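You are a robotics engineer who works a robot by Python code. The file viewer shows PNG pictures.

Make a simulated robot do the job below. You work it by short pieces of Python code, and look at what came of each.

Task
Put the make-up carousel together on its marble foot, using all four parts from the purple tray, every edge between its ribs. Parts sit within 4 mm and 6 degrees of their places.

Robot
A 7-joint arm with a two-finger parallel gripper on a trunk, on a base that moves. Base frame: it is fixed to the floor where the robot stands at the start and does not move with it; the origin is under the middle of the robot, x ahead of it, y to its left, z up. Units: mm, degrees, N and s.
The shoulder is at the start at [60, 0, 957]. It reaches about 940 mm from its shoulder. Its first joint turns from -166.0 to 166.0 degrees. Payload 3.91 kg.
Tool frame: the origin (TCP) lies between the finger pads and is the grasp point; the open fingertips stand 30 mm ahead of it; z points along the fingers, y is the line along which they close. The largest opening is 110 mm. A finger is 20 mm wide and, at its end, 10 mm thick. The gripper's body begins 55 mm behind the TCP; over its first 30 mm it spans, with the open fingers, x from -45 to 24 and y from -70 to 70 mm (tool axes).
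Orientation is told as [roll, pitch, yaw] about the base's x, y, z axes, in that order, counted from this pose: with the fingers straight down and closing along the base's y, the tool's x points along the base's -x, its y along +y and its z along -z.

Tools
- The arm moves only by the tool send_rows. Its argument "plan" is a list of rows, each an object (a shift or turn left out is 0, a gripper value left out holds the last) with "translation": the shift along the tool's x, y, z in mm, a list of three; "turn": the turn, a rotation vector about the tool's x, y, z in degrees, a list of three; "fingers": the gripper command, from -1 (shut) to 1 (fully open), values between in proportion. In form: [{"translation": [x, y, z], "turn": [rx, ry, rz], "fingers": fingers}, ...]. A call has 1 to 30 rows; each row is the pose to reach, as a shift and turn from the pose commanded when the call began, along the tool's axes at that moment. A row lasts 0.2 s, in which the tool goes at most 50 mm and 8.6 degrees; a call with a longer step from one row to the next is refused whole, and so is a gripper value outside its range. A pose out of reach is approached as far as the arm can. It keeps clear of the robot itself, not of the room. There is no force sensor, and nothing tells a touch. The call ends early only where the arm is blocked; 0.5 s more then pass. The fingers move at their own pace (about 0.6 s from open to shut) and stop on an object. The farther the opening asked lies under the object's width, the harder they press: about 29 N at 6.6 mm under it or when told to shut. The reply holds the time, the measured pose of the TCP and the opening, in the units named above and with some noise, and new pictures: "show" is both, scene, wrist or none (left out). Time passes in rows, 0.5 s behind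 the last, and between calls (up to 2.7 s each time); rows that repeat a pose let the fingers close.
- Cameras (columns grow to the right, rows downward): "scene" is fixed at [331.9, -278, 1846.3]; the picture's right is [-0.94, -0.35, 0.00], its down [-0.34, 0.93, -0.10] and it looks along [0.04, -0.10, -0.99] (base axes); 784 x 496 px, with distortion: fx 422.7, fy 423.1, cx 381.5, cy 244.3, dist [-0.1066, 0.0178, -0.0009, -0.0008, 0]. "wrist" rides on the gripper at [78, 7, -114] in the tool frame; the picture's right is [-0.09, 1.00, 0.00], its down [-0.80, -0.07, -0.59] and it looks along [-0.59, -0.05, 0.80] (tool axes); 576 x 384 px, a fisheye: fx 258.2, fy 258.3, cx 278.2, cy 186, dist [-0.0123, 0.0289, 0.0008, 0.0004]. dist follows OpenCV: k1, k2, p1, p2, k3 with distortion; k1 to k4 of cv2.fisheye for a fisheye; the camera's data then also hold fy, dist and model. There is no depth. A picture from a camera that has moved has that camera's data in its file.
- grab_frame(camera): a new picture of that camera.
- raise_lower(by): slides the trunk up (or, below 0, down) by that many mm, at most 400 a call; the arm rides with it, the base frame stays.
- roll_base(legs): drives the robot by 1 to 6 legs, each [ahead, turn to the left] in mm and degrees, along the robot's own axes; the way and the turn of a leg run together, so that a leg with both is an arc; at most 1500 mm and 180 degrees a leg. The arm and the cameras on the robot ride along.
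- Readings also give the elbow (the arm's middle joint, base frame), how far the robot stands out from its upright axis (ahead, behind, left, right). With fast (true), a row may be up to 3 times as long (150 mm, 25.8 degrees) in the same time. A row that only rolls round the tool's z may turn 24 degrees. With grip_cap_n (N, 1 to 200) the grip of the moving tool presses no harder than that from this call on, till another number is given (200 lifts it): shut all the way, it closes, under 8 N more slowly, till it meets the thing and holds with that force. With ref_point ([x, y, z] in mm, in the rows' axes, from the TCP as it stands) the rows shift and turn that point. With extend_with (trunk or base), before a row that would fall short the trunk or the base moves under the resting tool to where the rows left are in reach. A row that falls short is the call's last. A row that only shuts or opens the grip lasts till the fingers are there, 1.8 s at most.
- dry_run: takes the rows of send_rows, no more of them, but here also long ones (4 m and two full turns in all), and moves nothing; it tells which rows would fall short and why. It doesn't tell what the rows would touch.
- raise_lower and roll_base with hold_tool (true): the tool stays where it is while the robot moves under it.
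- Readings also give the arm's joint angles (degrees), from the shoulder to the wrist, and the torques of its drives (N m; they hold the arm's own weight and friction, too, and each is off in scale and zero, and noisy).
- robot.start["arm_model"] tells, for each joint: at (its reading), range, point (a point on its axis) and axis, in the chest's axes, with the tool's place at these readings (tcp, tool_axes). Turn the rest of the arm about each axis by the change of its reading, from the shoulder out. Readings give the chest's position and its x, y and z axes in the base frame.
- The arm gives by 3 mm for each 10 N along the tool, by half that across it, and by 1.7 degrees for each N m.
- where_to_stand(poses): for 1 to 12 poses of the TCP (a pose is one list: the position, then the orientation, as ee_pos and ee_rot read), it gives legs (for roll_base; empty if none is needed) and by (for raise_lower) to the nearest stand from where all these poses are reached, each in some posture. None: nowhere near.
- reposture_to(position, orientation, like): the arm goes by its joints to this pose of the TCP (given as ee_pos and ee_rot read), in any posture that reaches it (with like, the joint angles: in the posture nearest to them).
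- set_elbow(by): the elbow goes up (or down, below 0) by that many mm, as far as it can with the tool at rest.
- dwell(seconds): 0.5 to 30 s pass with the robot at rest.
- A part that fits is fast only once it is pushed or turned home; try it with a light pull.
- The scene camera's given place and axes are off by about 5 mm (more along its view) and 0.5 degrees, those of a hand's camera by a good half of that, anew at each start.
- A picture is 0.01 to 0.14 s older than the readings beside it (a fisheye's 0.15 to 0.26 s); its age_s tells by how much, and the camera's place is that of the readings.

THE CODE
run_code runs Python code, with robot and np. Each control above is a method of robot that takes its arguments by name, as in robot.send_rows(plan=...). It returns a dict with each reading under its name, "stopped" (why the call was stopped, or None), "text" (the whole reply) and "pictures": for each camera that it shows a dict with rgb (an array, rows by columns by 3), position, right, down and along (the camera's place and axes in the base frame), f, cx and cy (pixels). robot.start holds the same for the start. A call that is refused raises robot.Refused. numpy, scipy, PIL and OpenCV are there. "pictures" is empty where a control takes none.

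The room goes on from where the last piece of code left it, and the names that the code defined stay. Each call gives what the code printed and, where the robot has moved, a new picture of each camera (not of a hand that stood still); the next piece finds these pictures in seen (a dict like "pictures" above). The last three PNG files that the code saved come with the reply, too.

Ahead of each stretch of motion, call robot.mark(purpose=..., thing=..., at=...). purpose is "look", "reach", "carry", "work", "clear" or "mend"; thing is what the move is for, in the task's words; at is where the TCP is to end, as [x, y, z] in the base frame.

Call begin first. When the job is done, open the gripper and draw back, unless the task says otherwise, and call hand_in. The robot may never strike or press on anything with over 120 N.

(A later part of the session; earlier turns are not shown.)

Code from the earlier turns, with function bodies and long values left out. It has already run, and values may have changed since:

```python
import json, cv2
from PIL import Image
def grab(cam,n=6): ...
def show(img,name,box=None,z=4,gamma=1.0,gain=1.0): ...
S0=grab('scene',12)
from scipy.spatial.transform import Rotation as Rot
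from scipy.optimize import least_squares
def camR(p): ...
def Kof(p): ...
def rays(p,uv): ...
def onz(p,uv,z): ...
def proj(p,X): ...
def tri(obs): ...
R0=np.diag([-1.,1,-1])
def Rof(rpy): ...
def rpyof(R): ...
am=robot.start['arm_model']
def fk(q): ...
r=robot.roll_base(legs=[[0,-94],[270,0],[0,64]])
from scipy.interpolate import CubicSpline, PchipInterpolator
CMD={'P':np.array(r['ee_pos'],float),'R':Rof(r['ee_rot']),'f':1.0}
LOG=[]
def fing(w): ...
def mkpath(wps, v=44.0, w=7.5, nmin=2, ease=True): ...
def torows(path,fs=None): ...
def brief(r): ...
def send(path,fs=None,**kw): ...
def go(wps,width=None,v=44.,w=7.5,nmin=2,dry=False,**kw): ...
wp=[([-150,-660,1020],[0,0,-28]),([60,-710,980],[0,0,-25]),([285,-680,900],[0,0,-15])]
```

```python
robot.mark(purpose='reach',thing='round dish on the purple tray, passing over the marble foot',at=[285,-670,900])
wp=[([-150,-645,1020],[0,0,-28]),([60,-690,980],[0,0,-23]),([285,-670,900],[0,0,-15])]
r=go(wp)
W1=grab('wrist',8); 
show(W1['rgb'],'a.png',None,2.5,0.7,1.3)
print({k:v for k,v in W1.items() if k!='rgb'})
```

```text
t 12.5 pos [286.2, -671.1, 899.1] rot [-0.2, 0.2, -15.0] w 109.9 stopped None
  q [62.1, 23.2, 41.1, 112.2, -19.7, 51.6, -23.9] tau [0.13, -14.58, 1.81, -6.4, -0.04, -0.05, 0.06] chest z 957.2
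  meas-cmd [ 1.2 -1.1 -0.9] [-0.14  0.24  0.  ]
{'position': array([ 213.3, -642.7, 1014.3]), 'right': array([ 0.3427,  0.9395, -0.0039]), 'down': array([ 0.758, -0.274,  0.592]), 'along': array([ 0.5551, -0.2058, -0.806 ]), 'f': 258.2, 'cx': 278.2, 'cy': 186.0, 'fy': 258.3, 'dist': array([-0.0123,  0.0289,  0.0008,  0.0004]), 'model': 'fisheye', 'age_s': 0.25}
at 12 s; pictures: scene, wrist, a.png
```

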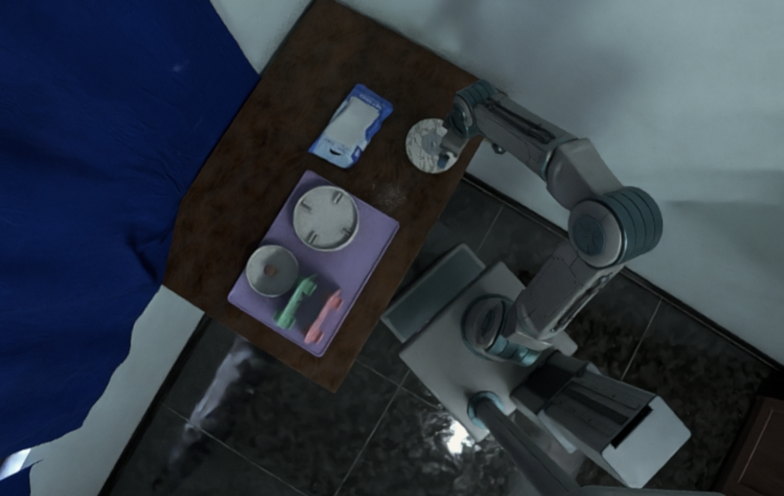

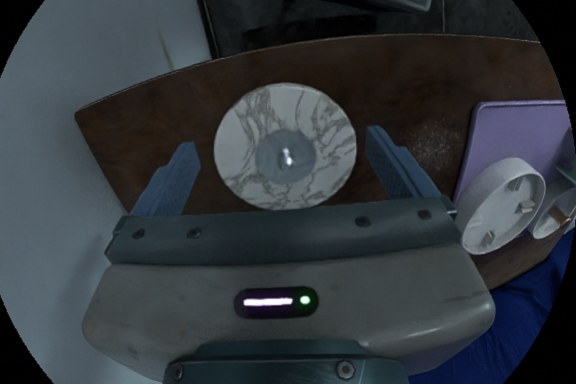

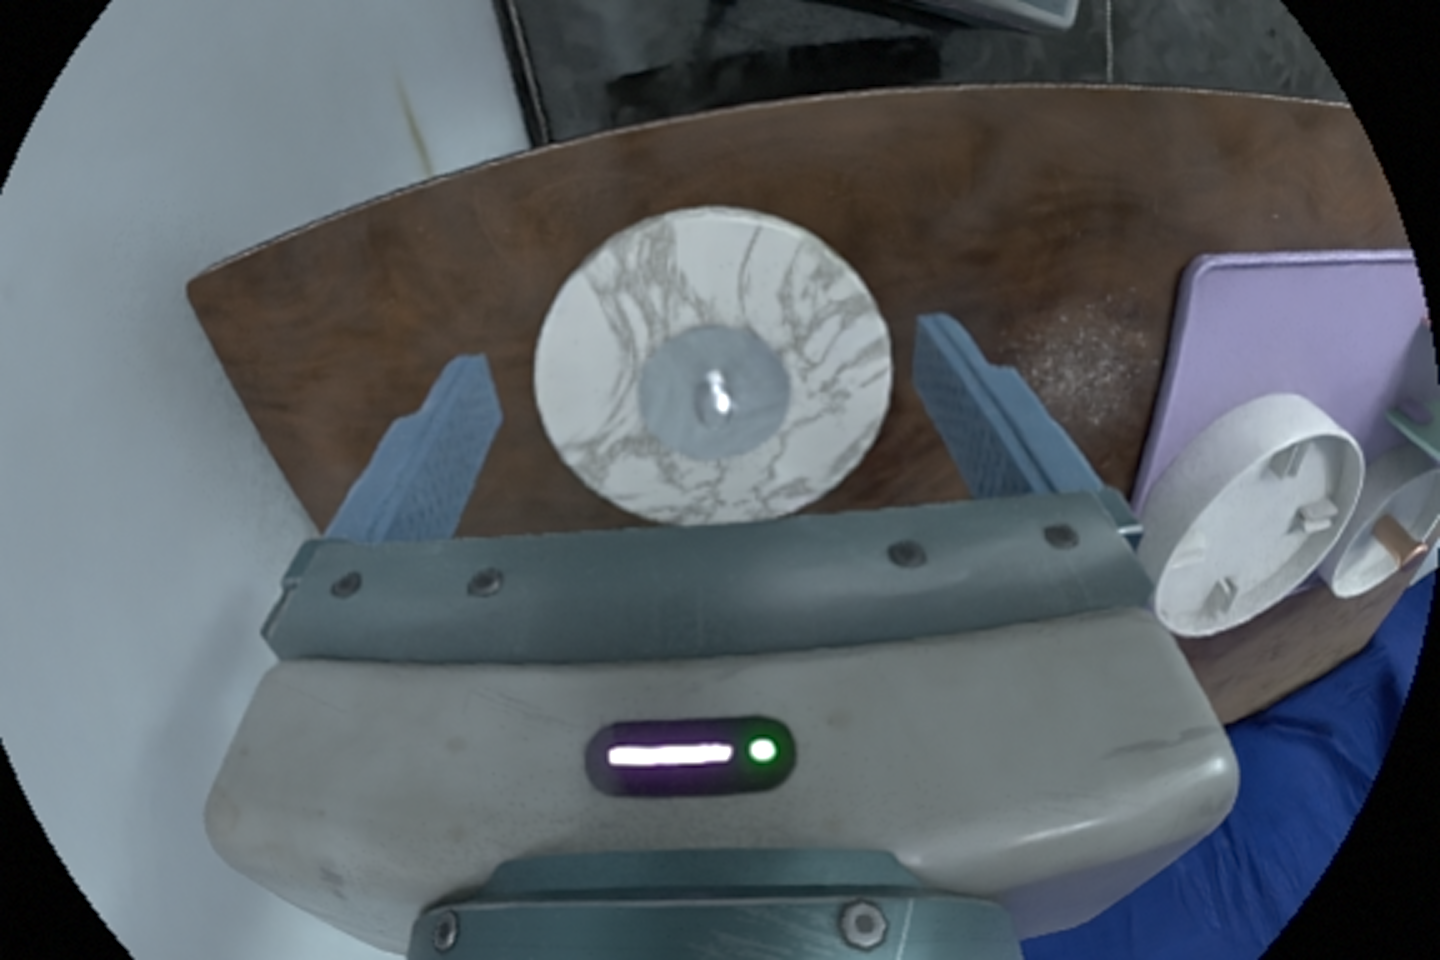

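```python
def grab(cam,n=6):
    ims=[];ps=[]
    for i in range(n):
        r=robot.grab_frame(camera=cam)
        p=r['pictures'][cam]; ims.append(p['rgb'].astype(np.float32)); ps.append(p)
    q=dict(p); q['rgb']=np.mean(ims,0)
    for k in ('position','right','down','along'): q[k]=np.mean([x[k] for x in ps],0)
    q['sd']=np.std([x['position'] for x in ps],0)
    q['cmd']=(CMD['P'].copy(),CMD['R'].copy()); q['cam']=cam
    return q
W1=grab('wrist',12); print(W1['position'],W1['sd'],W1['along']); print(robot.grab_frame(camera='wrist').keys())
show(W1['rgb'],'a.png',(205,70,370,220),7,0.8,1.3)
show(W1['rgb'],'b.png',(436,90,576,270),6,0.8,1.3)
print(tri([(W1,(76,114)),(S0,(507,95))]))
print(tri([(W1,(286,163)),(S0,(433.6,143.2))]))
# nominal mount
Rt=Rof(r['ee_rot']); print(Rt.T@(W1['position']-np.array(r['ee_pos'])),Rt.T@camR(W1))
MT=np.array([78,7,-114.]); MR=Rt.T@camR(W1)
def vcam(P,rpy):
    R=Rof(rpy) if np.ndim(rpy)==1 else rpy; C=R@MR
    return dict(W1,position=np.array(P)+R@MT,right=C[:,0],down=C[:,1],along=C[:,2])
for P,o in [([490,-450,930],[0,0,10]),([470,-470,940],[0,0,10]),([440,-500,930],[0,0,0])]:
    print(P,np.round(proj(vcam(P,o),[[335,-684,785],[530,-400,815],[614,-400,815],[610,-225,815],[457,-143,830],[540,-160,830]])).tolist())
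```

```text
[ 213.3 -642.7 1014.3] [2.84217094e-14 1.13686838e-13 1.13686838e-13] [ 0.5551 -0.2058 -0.806 ]
dict_keys(['stopped', 'text', 'taken', 'pictures'])
(array([ 196.79014053, -868.61552698,  799.35758108]), [[-0.8, -0.9], [-0.5, -0.1]])
(array([ 335.86266367, -677.11726641,  799.28560925]), [[3.1, -2.8], [0.1, -1.6]])
[  78.16810288    8.16315987 -114.95703768] [[-8.78481989e-02 -8.00972770e-01 -5.92220664e-01]
 [ 9.96133867e-01 -7.05682453e-02 -5.23205707e-02]
 [ 1.15379401e-04 -5.94527328e-01  8.04075396e-01]]
[490, -450, 930] [[71.0, -33.0], [324.0, 149.0], [311.0, 211.0], [432.0, 214.0], [527.0, 130.0], [492.0, 183.0]]
[470, -470, 940] [[91.0, -18.0], [337.0, 162.0], [323.0, 218.0], [434.0, 220.0], [524.0, 142.0], [490.0, 191.0]]
[440, -500, 930] [[100.0, 36.0], [373.0, 179.0], [364.0, 230.0], [469.0, 215.0], [549.0, 128.0], [521.0, 180.0]]
at 12 s; pictures: a.png, b.png
```

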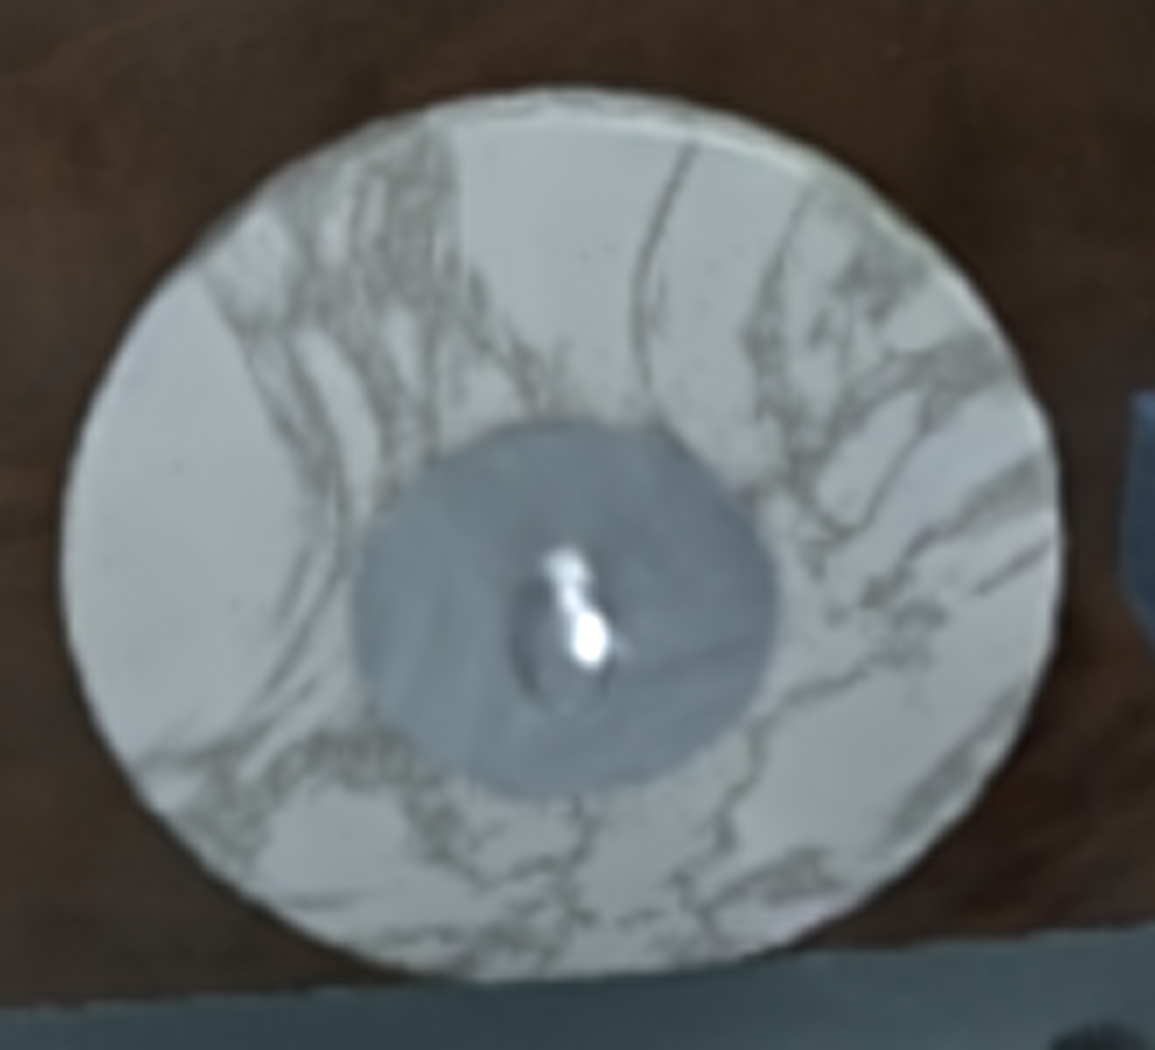

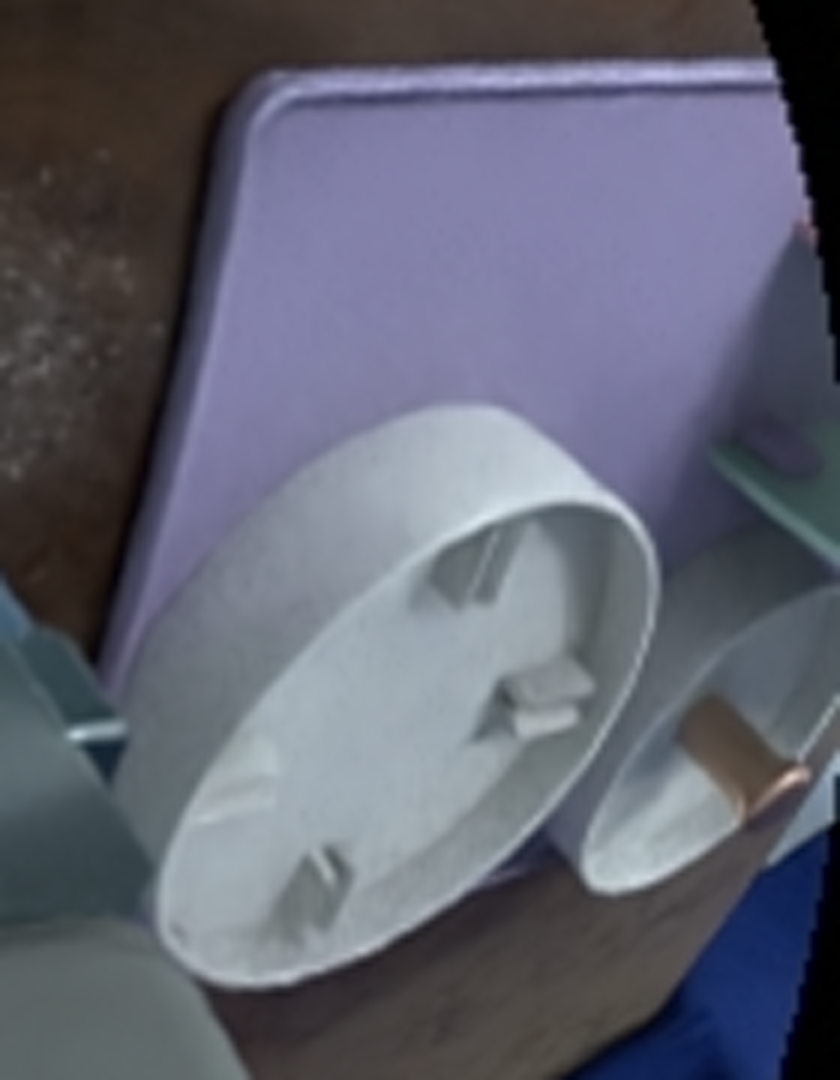

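```python
robot.mark(purpose='reach',thing='round dish on the purple tray',at=[485,-440,940])
r=go([([400,-560,930],[0,0,0]),([485,-440,940],[0,0,15])])
W2=grab('wrist',10)
show(W2['rgb'],'a.png',None,2.5,0.7,1.3)
show(W2['rgb'],'b.png',(400,60,576,260),6,0.8,1.3)
```

```text
t 14.9 pos [484.5, -439.6, 939.4] rot [-0.1, 0.2, 14.5] w 109.9 stopped None
  q [29.9, 25.5, 51.3, 105.4, -23.0, 60.2, -12.1] tau [-0.24, -13.99, 2.07, -7.3, -0.11, -0.15, 0.12] chest z 956.9
  meas-cmd [-0.5  0.4 -0.6] [-0.15  0.17 -0.5 ]
at 15 s; pictures: scene, wrist, a.png, b.png
```

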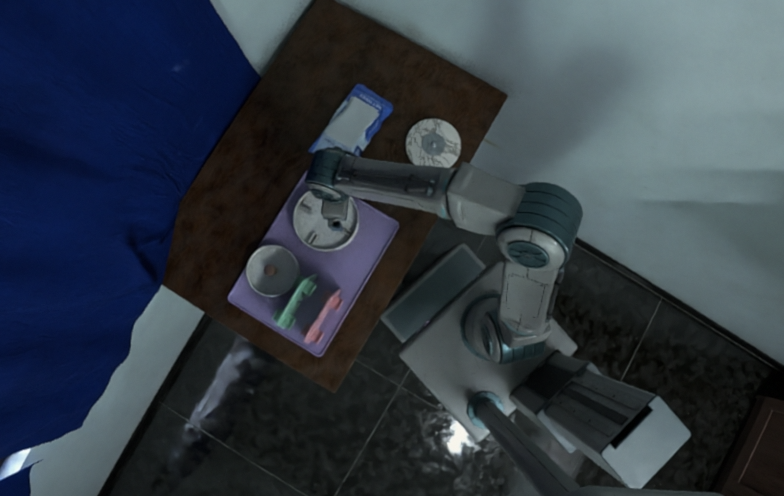

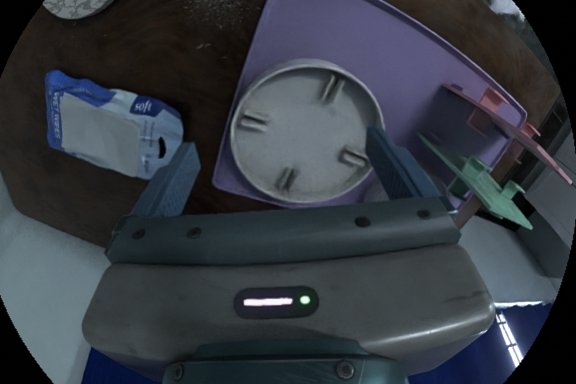

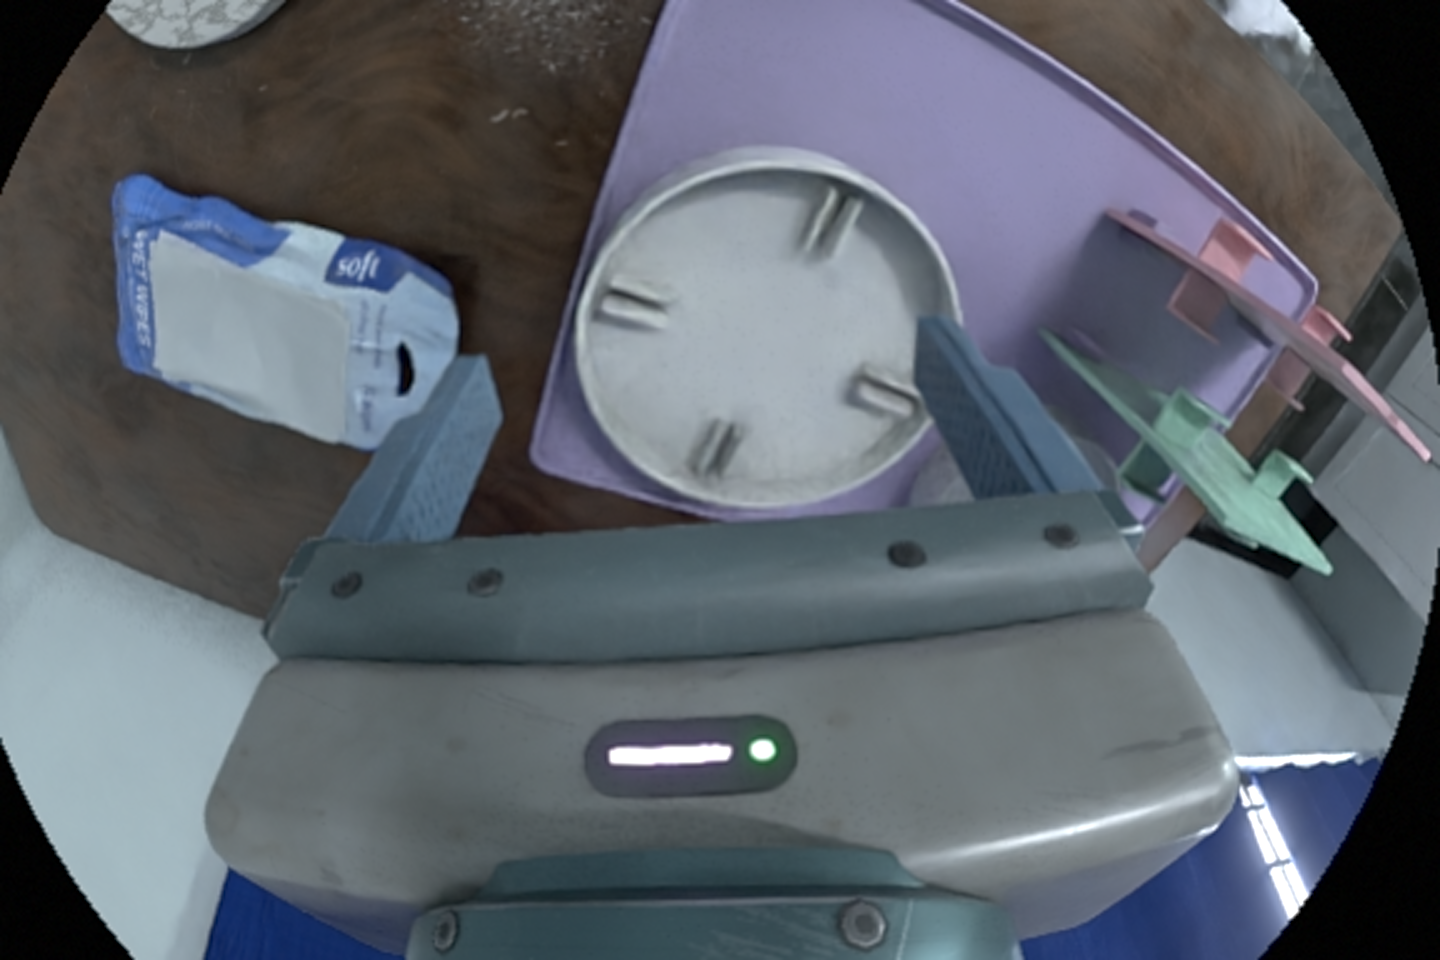

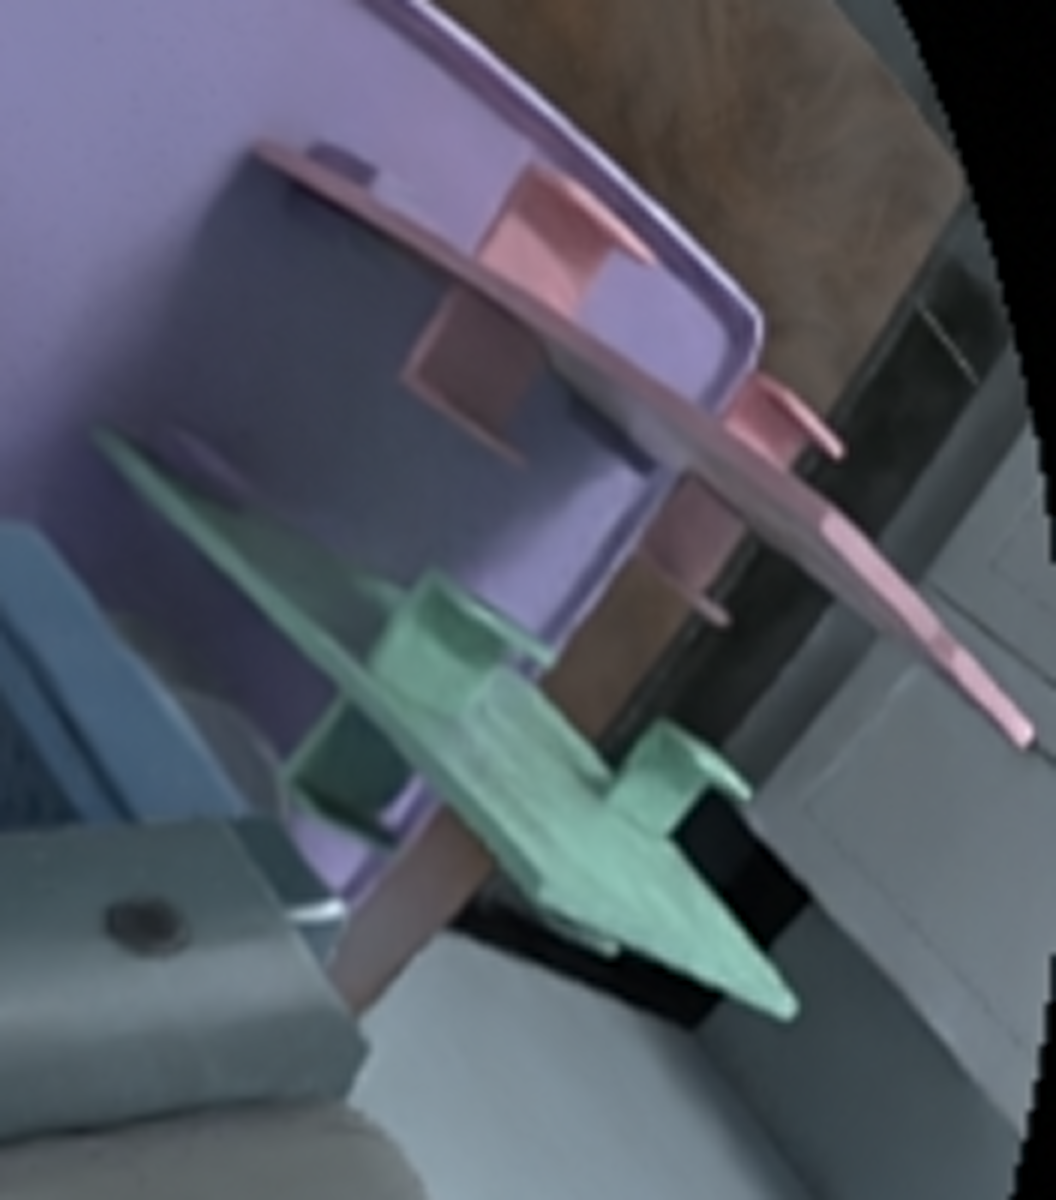

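```python
def showg(p,name,box,z=6,gamma=0.8,gain=1.3,curves=(),points=(),grid=10):
    img=np.asarray(p['rgb'],np.float32); x0,y0,x1,y1=box
    im=cv2.resize(img[y0:y1,x0:x1],None,fx=z,fy=z,interpolation=cv2.INTER_CUBIC)
    im=(np.clip(im*gain/255,0,1)**gamma*255).astype(np.uint8).copy()
    f=lambda uv:((np.array(uv,float).reshape(-1,2)-[x0,y0]+0.5)*z-0.5)
    if grid:
        for x in range((x0//grid+1)*grid,x1,grid):
            X=int(f((x,0))[0,0]); cv2.line(im,(X,0),(X,8),(255,255,0),1); cv2.putText(im,str(x),(X-12,20),0,0.38,(255,255,0),1)
        for y in range((y0//grid+1)*grid,y1,grid):
            Y=int(f((0,y))[0,1]); cv2.line(im,(0,Y),(8,Y),(255,255,0),1); cv2.putText(im,str(y),(10,Y+4),0,0.38,(255,255,0),1)
    cols=[(255,0,0),(0,255,255),(255,255,0),(255,0,255),(0,255,0),(255,128,0)]
    for i,c in enumerate(curves):
        q=f(c); cv2.polylines(im,[np.round(q*16).astype(np.int32)],False,cols[i%6],1,cv2.LINE_AA,4)
    for i,c in enumerate(points):
        for q in f(c): cv2.circle(im,(int(round(q[0]*16)),int(round(q[1]*16))),28,cols[i%6],-1,cv2.LINE_AA,4)
    Image.fromarray(im).save(name)
def px(box,z,X,Y): return (box[0]+(X+0.5)/z-0.5, box[1]+(Y+0.5)/z-0.5)
showg(W2,'a.png',(205,50,395,215),7)
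bW2=(400,60,576,260); bS=(235,235,355,355)
print('pink top far',tri([(W2,px(bW2,6,1030,740)),(S0,px(bS,9,645,970))]))
print('pink top near',tri([(W2,px(bW2,6,830,522)),(S0,px(bS,9,850,590))]))
print('pink bot near',tri([(W2,px(bW2,6,255,150)),(S0,px(bS,9,945,492))]))
print('green top far',tri([(W2,px(bW2,6,795,1015)),(S0,px(bS,9,385,810))]))
print('green top near',tri([(W2,px(bW2,6,535,895)),(S0,px(bS,9,615,410))]))
print('green bot near',tri([(W2,px(bW2,6,95,430)),(S0,px(bS,9,738,355)),(W1,px((436,90),6,708,455))]))
print('speck',tri([(W2,(203,45.5)),(S0,(373.2,185.7))]))
showg(S0,'b.png',(300,70,470,230),7,0.7,1.5)
showg(W2,'c.png',(30,0,270,190),6,0.7,1.5)
```

```text
pink top far (array([ 447.03552263, -111.94555631,  917.86402808]), [[0.9, -1.5], [-0.8, -0.4]])
pink top near (array([ 430.91747285, -214.50867031,  912.72246324]), [[-0.3, 0.5], [0.2, 0.1]])
pink bot near (array([ 429.41297042, -239.85126589,  766.60955449]), [[-0.4, 1.6], [0.8, 0.3]])
green top far (array([ 518.84922654, -125.5161889 ,  918.67334217]), [[0.4, -0.5], [-0.3, -0.2]])
green top near (array([ 501.51918775, -235.72713244,  916.25664895]), [[0.5, -0.7], [-0.3, -0.2]])
green bot near (array([ 497.10754093, -255.37604293,  774.14970093]), [[1.4, 0.9], [0.8, 0.4], [-1.4, 0.9]])
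speck (array([ 426.37413876, -486.69405135,  923.44777306]), [[1.2, 3.9], [1.0, -0.0]])
at 15 s; pictures: a.png, b.png, c.png
```

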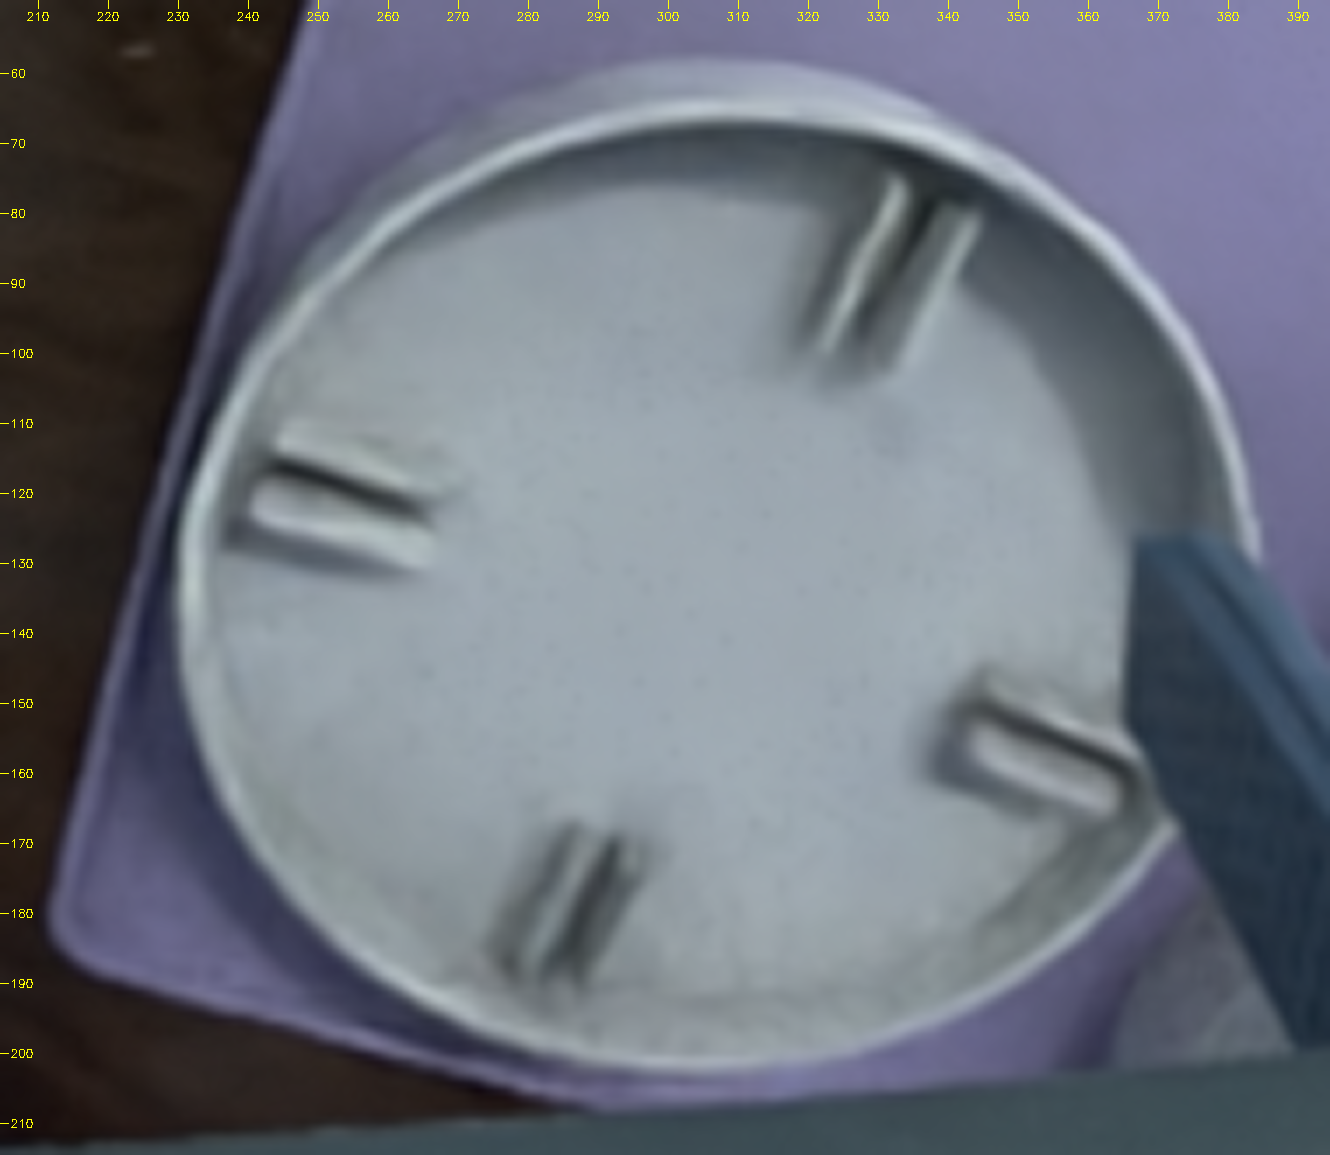

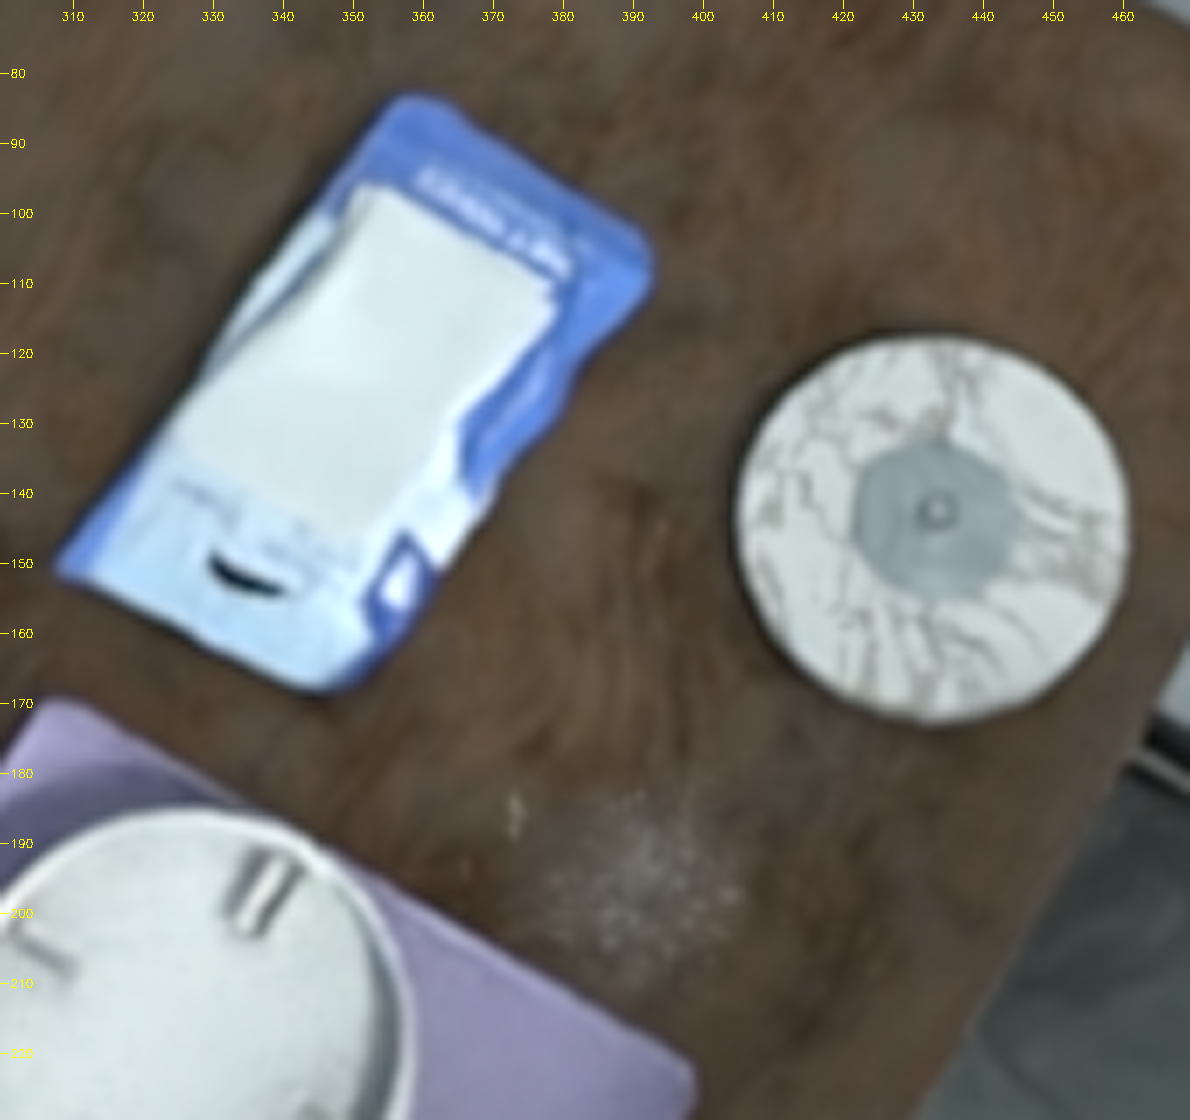

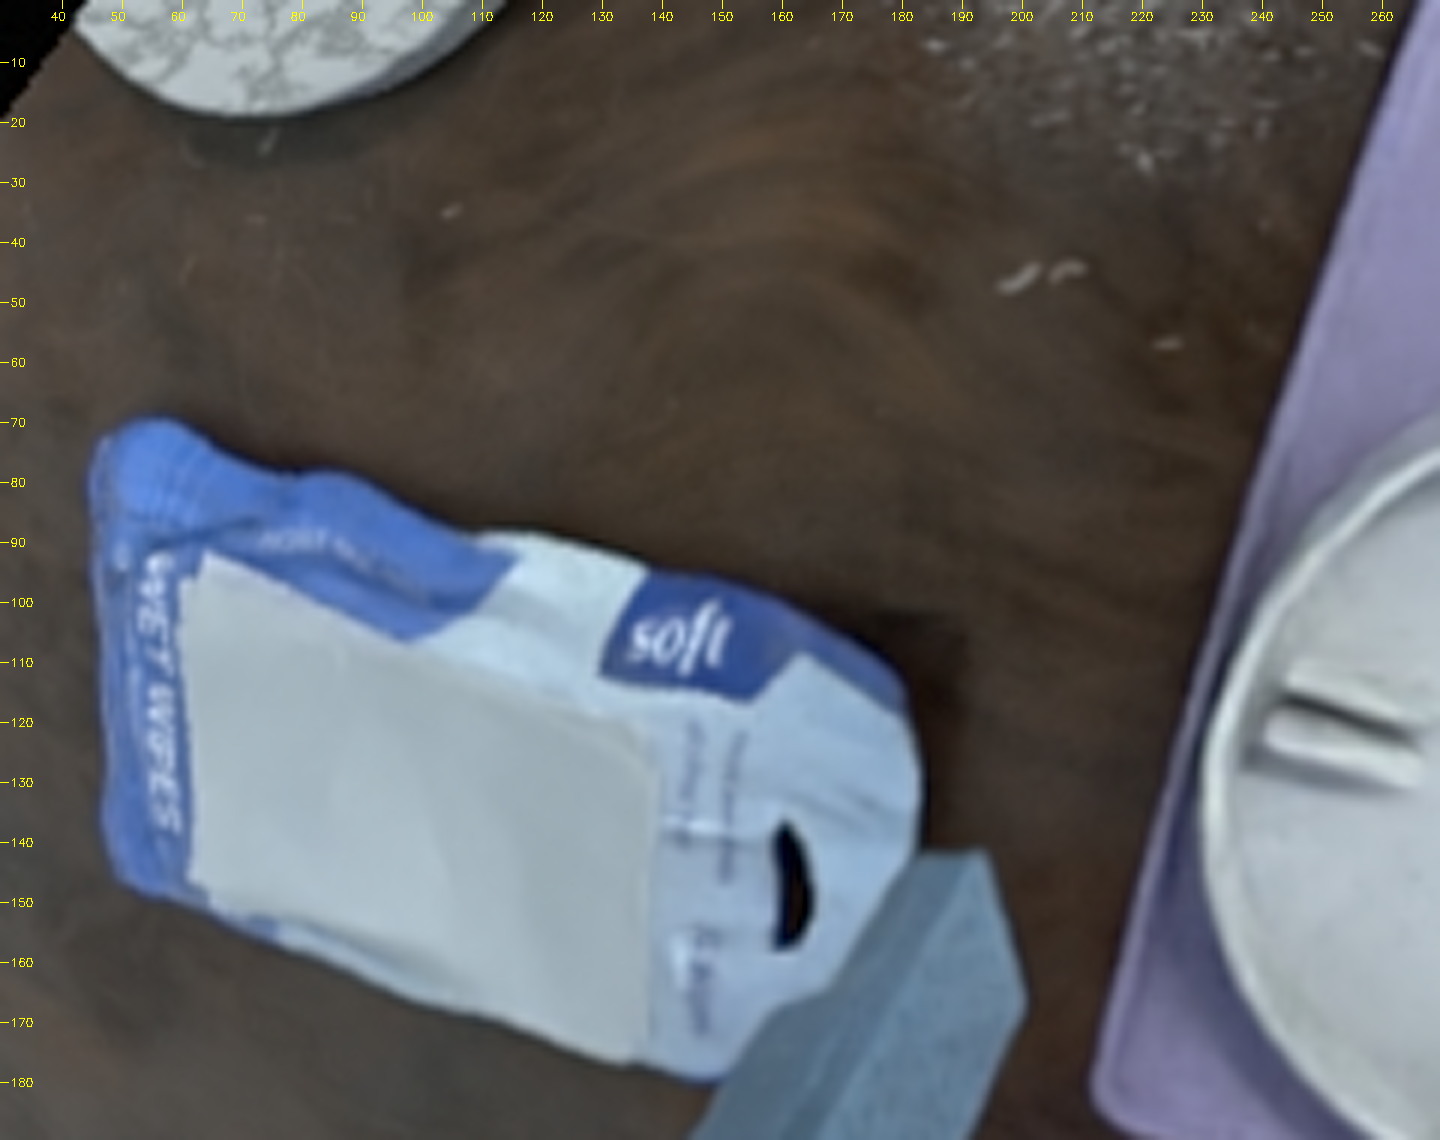

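```python
from scipy.ndimage import map_coordinates, gaussian_filter, gaussian_filter1d
PICS={'S0':S0,'W1':W1,'W2':W2}
PAR={};PRI={}
def addp(n,v,sd=None,mu=None):
    PAR[n]=float(v)
    if sd is not None: PRI[n]=(float(v if mu is None else mu),sd)
for c,ts,rs in (('w',(2,2,3),0.25),('s',(4,4,8),0.4)):
    for i in range(3): addp(f'{c}t{i}',0,ts[i]); addp(f'{c}r{i}',0,rs)
def addpic(n,p):
    PICS[n]=p
    if p['model']=='fisheye':
        for i in range(3): addp(f'{n}t{i}',0,0.4); addp(f'{n}r{i}',0,0.06)
addpic('W1',W1);addpic('W2',W2)
def cal(p,A=None,n=None):
    A=PAR if A is None else A
    if isinstance(p,str): n=p;p=PICS[n]
    c='w' if p['model']=='fisheye' else 's'
    if '_R' not in p: p['_R']=camR(p)
    R=p['_R']; t=np.array([A[f'{c}t{i}'] for i in range(3)]); rv=np.array([A[f'{c}r{i}'] for i in range(3)])
    if n and f'{n}t0' in A:
        t=t+[A[f'{n}t{i}'] for i in range(3)]; rv=rv+[A[f'{n}r{i}'] for i in range(3)]
    R2=R@Rot.from_rotvec(np.radians(rv)).as_matrix()
    q={k:v for k,v in p.items() if k!='_R'}
    q.update(position=p['position']+R@t,right=R2[:,0],down=R2[:,1],along=R2[:,2]); return q
def circ(cx,cy,z,r):
    def f(A,t):
        g=lambda k:(A[k] if isinstance(k,str) else (k(A) if callable(k) else k))
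        t=np.radians(t); return np.c_[g(cx)+g(r)*np.cos(t),g(cy)+g(r)*np.sin(t),np.full(len(t),g(z))]
    return f
def gray(p,mode=None):
    im=np.asarray(p['rgb'],np.float32)
    return im.mean(2) if mode is None else im@np.array(mode,np.float32)
def detect(n,f,ts,kind,rng=3,mode=None,thr=2.0):
    # kind: '+' brighter along the normal, '-' darker, 'e' either, 'r' ridge, 'v' valley. normal = right-hand of image tangent
    p=cal(n); ts=np.array(ts,float); u=proj(p,f(PAR,ts)); tn=proj(p,f(PAR,ts+1e-2))-u; tn/=np.linalg.norm(tn,axis=1,keepdims=True)
    nr=np.c_[-tn[:,1],tn[:,0]]
    g=gray(p,mode); s=np.arange(-rng-3,rng+3.01,0.1); out=[]
    H,W=g.shape
    for k in range(len(ts)):
        if not(3<u[k,0]<W-4 and 3<u[k,1]<H-4): continue
        pr=0
        for a in (-1,0,1):
            q=u[k]+a*tn[k]+s[:,None]*nr[k]; pr=pr+map_coordinates(g,[q[:,1],q[:,0]],order=1)/3
        if kind in '+-e':
            d=gaussian_filter1d(pr,6,order=1)*10; d={'+':d,'-':-d,'e':abs(d)}[kind]
        else:
            d=gaussian_filter1d(pr,8,order=2)*100; d=-d if kind=='r' else d
        m=abs(s)<=rng; i=np.argmax(np.where(m,d,-1e9))
        if d[i]>thr and abs(s[i])<rng-0.05: out.append((ts[k],*(u[k]+s[i]*nr[k]),*nr[k]))
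    return np.array(out).reshape(-1,5)
OBS={}  # name -> (pic,f,array,sigma)
PTS={}  # name -> (pic,f(A)->3,uv,sigma)
def resid(A,obs,pts,detail=False):
    cams={};R=[];D={}
    for k in obs:
        n,f,o,sg=OBS[k]
        if len(o)==0: continue
        if n not in cams: cams[n]=cal(n,A)
        e=((proj(cams[n],f(A,o[:,0]))-o[:,1:3])*o[:,3:5]).sum(1); D[k]=(len(e),round(e.mean(),2),round(e.std(),2))
        R.append(e/sg/np.sqrt(max(1,len(e)/12)))
    for k in pts:
        n,f,uv,sg=PTS[k]
        if n not in cams: cams[n]=cal(n,A)
        e=proj(cams[n],f(A))[0]-uv; D[k]=np.round(e,1).tolist(); R.append(e/sg)
    return D if detail else np.concatenate(R)
def solve(free=None,obs=None,pts=None,verbose=True):
    obs=list(OBS) if obs is None else obs; pts=list(PTS) if pts is None else pts
    free=list(PAR) if free is None else free
    pr=[k for k in free if k in PRI]; x0=np.array([PAR[k] for k in free])
    def F(x):
        A=dict(PAR); A.update(zip(free,x))
        e=resid(A,obs,pts); e=np.sign(e)*np.sqrt(2*(np.sqrt(1+e*e)-1))
        return np.r_[e,[(A[k]-PRI[k][0])/PRI[k][1] for k in pr],(x-x0)*1e-3]
    s=least_squares(F,x0,method='lm',max_nfev=60*len(x0)); PAR.update(zip(free,s.x))
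    sd=dict(zip(free,np.sqrt(np.diag(np.linalg.pinv(s.jac.T@s.jac)))))
    if verbose:
        print({k:f'{PAR[k]:.2f}~{sd[k]:.2f}' for k in free if not(k[0]=='W' and k[-2] in 'tr')}); print(resid(PAR,obs,pts,True))
    return sd
for k,v in dict(dx=521,dy=-397,dz=815,dr=76,dzb=772,fx=335,fy=-683,fz=783,fr=72,fzb=767,cz=786,cr=30).items(): addp(k,v)
rim=circ('dx','dy','dz','dr'); dbot=circ('dx','dy','dzb',lambda A:A['dr']+1.3)
ftop=circ('fx','fy','fz','fr'); fbot=circ('fx','fy','fzb','fr'); fdisc=circ('fx','fy','cz','cr')
def cpt(n,f,uvs):
    # manual points on a circle -> observations
    p=cal(n); ts=np.arange(0,360,1.); u=proj(p,f(PAR,ts)); o=[]
    for uv in uvs:
        i=np.argmin(np.linalg.norm(u-uv,axis=1)); tn=u[(i+1)%360]-u[i-1]; tn/=np.linalg.norm(tn); o.append((ts[i],*uv,-tn[1],tn[0]))
    return (n,f,np.array(o),0.7)
b1=(436,90);b2=(205,50);b3=(205,70)
for it in range(4):
    OBS['rimW1']=cpt('W1',rim,[px(b1,6,*q) for q in [(590,505),(655,570),(600,745),(450,905),(250,985),(163,915),(240,740),(400,575)]])
    OBS['rimW2']=cpt('W2',rim,[px(b2,7,*q) for q in [(720,110),(1100,240),(1230,455),(1050,935),(700,1062),(380,960),(190,560),(330,280)]])
    OBS['rimS']=cpt('S0',rim,[px((280,170),10,*q) for q in [(470,170),(783,480),(460,800),(143,480),(230,270),(690,690)]])
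    OBS['dbW1']=cpt('W1',dbot,[px(b1,6,*q) for q in [(450,403),(300,470),(170,605)]])
    OBS['ftW1']=cpt('W1',ftop,[px(b3,7,*q) for q in [(62,560),(1063,560),(200,860),(900,875),(350,955),(570,113)]])
    OBS['fbW1']=cpt('W1',fbot,[px(b3,7,*q) for q in [(570,85)]])
    OBS['fdW1']=cpt('W1',fdisc,[px(b3,7,*q) for q in [(352,610),(778,600),(565,797),(565,420)]])
    OBS['ftW2']=cpt('W2',ftop,[px((30,0),6,*q) for q in [(240,117),(130,75),(330,98)]])
    OBS['ftS']=cpt('S0',ftop,[px((300,70),7,*q) for q in [(737,520),(1130,530),(930,335)]])
    OBS['fbS']=cpt('S0',fbot,[px((300,70),7,*q) for q in [(930,725)]])
    solve(verbose=(it==3))
T=np.arange(0,361,3.)
showg(W1,'a.png',(200,70,576,270),4,curves=[proj(cal('W1'),f(PAR,T)) for f in (rim,dbot,ftop,fbot,fdisc)])
showg(W2,'b.png',(30,0,400,220),4,curves=[proj(cal('W2'),f(PAR,T)) for f in (rim,dbot,ftop,fbot,fdisc)])
```

```text
{'wt0': '1.32~1.78', 'wr0': '0.01~0.21', 'wt1': '1.04~1.82', 'wr1': '-0.10~0.20', 'wt2': '1.35~2.81', 'wr2': '0.27~0.17', 'st0': '0.91~3.55', 'sr0': '0.26~0.21', 'st1': '-1.46~3.53', 'sr1': '0.11~0.21', 'st2': '2.74~5.51', 'sr2': '-0.19~0.27', 'dx': '520.62~2.80', 'dy': '-400.10~1.93', 'dz': '817.88~3.42', 'dr': '78.84~0.56', 'dzb': '778.92~3.55', 'fx': '336.26~2.38', 'fy': '-680.11~2.37', 'fz': '793.01~3.28', 'fr': '71.55~0.51', 'fzb': '776.72~4.90', 'cz': '795.29~3.41', 'cr': '30.08~0.44'}
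{'rimW1': (8, np.float64(-0.07), np.float64(0.34)), 'rimW2': (8, np.float64(0.07), np.float64(0.5)), 'rimS': (6, np.float64(0.12), np.float64(0.31)), 'dbW1': (3, np.float64(-0.09), np.float64(0.48)), 'ftW1': (6, np.float64(-0.02), np.float64(0.13)), 'fbW1': (1, np.float64(0.24), np.float64(0.0)), 'fdW1': (4, np.float64(-0.03), np.float64(0.3)), 'ftW2': (3, np.float64(0.28), np.float64(0.45)), 'ftS': (3, np.float64(-0.44), np.float64(0.19)), 'fbS': (1, np.float64(-0.74), np.float64(0.0))}
at 15 s; pictures: a.png, b.png
```

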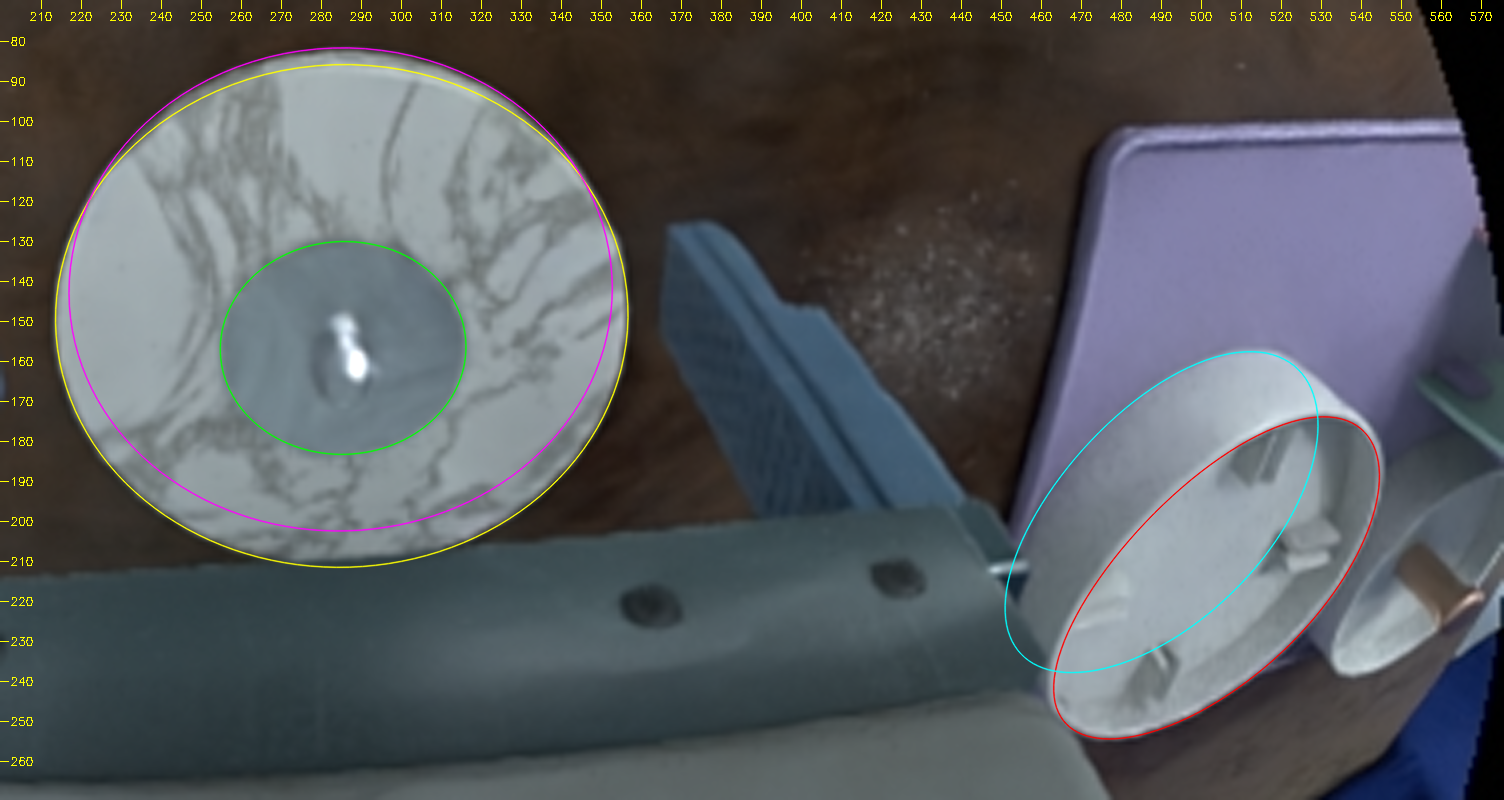

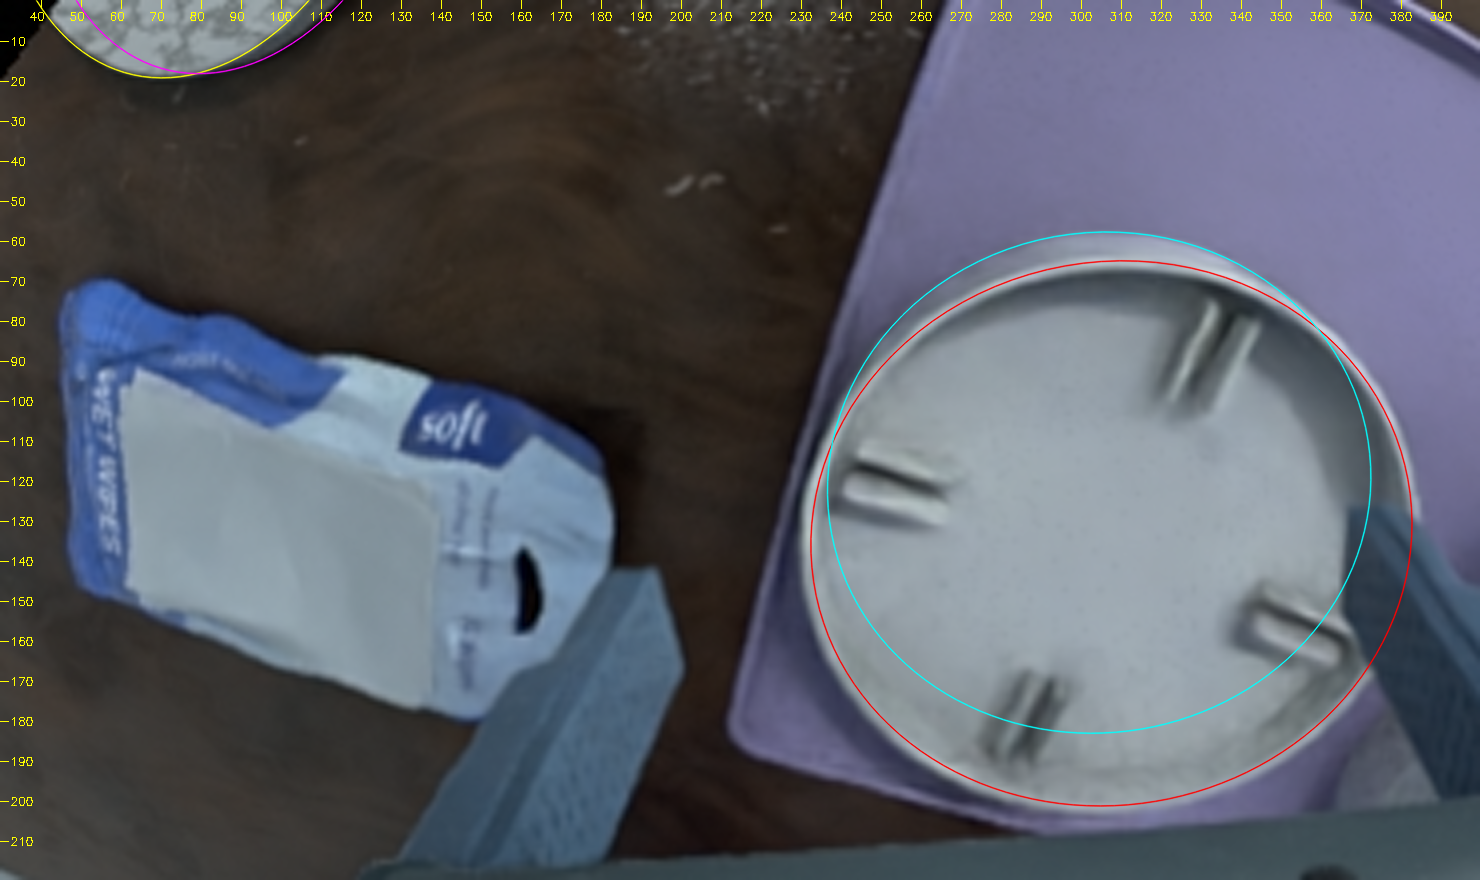

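```python
def toolpose(p):
    # tool pose from the picture's nominal camera pose
    R=camR(p)@MR0.T; return np.array(p['position'])-R@MT0,R
# nominal mount estimated from start readings
Rs=Rof(robot.start['ee_rot']); print(Rs.T@(robot.start['pictures']['wrist']['position']-np.array(robot.start['ee_pos'])), Rs.T@camR(robot.start['pictures']['wrist']))
for rr,W in ((LOG[0],W1),(LOG[1],W2)):
    Rs=Rof(rr['ee_rot']); print(Rs.T@(W['position']-np.array(rr['ee_pos'])), np.round(Rs.T@camR(W),4).tolist())
rr=robot.grab_frame(camera='wrist'); print(rr['taken'], rr['pictures']['wrist']['position'])
MT0=np.array([78,7,-114.]); MR0=Rof(robot.start['ee_rot']).T@camR(robot.start['pictures']['wrist'])
WT=dict(W2,position=MT0,right=MR0[:,0],down=MR0[:,1],along=MR0[:,2]); WT.pop('_R',None)
tips=[[10,-55,30],[-10,-55,30],[10,55,30],[-10,55,30]]
print(proj(WT,tips)); print(proj(cal(WT),tips))
avg=dict(W1,rgb=W1['rgb'])
showg(W1,'a.png',(120,125,220,225),10,0.6,1.5,points=[proj(WT,tips),proj(cal(WT),tips)])
showg(W1,'b.png',(350,110,450,210),10,0.6,1.5,points=[proj(WT,tips),proj(cal(WT),tips)])
```

```text
[  80.09797307    5.90213963 -113.37084924] [[-0.08842171 -0.80055464 -0.59270049]
 [ 0.99607992 -0.07257603 -0.05057194]
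 [-0.00253025 -0.59484872  0.80383369]]
[  78.16810288    8.16315987 -114.95703768] [[-0.0878, -0.801, -0.5922], [0.9961, -0.0706, -0.0523], [0.0001, -0.5945, 0.8041]]
[  77.32894356    6.67986816 -114.84260468] [[-0.0874, -0.7995, -0.5943], [0.9962, -0.0708, -0.0513], [-0.001, -0.5965, 0.8026]]
 [ 408.3 -452.2 1054.5]
[[191.53573922 144.71163084]
 [198.94377069 170.37365664]
 [363.26615945 130.7571371 ]
 [360.96538555 157.97579656]]
[[189.27702084 143.3644379 ]
 [196.93984321 169.20616078]
 [362.07317166 128.24111975]
 [360.0116433  155.81327308]]
at 15 s; pictures: a.png, b.png
```

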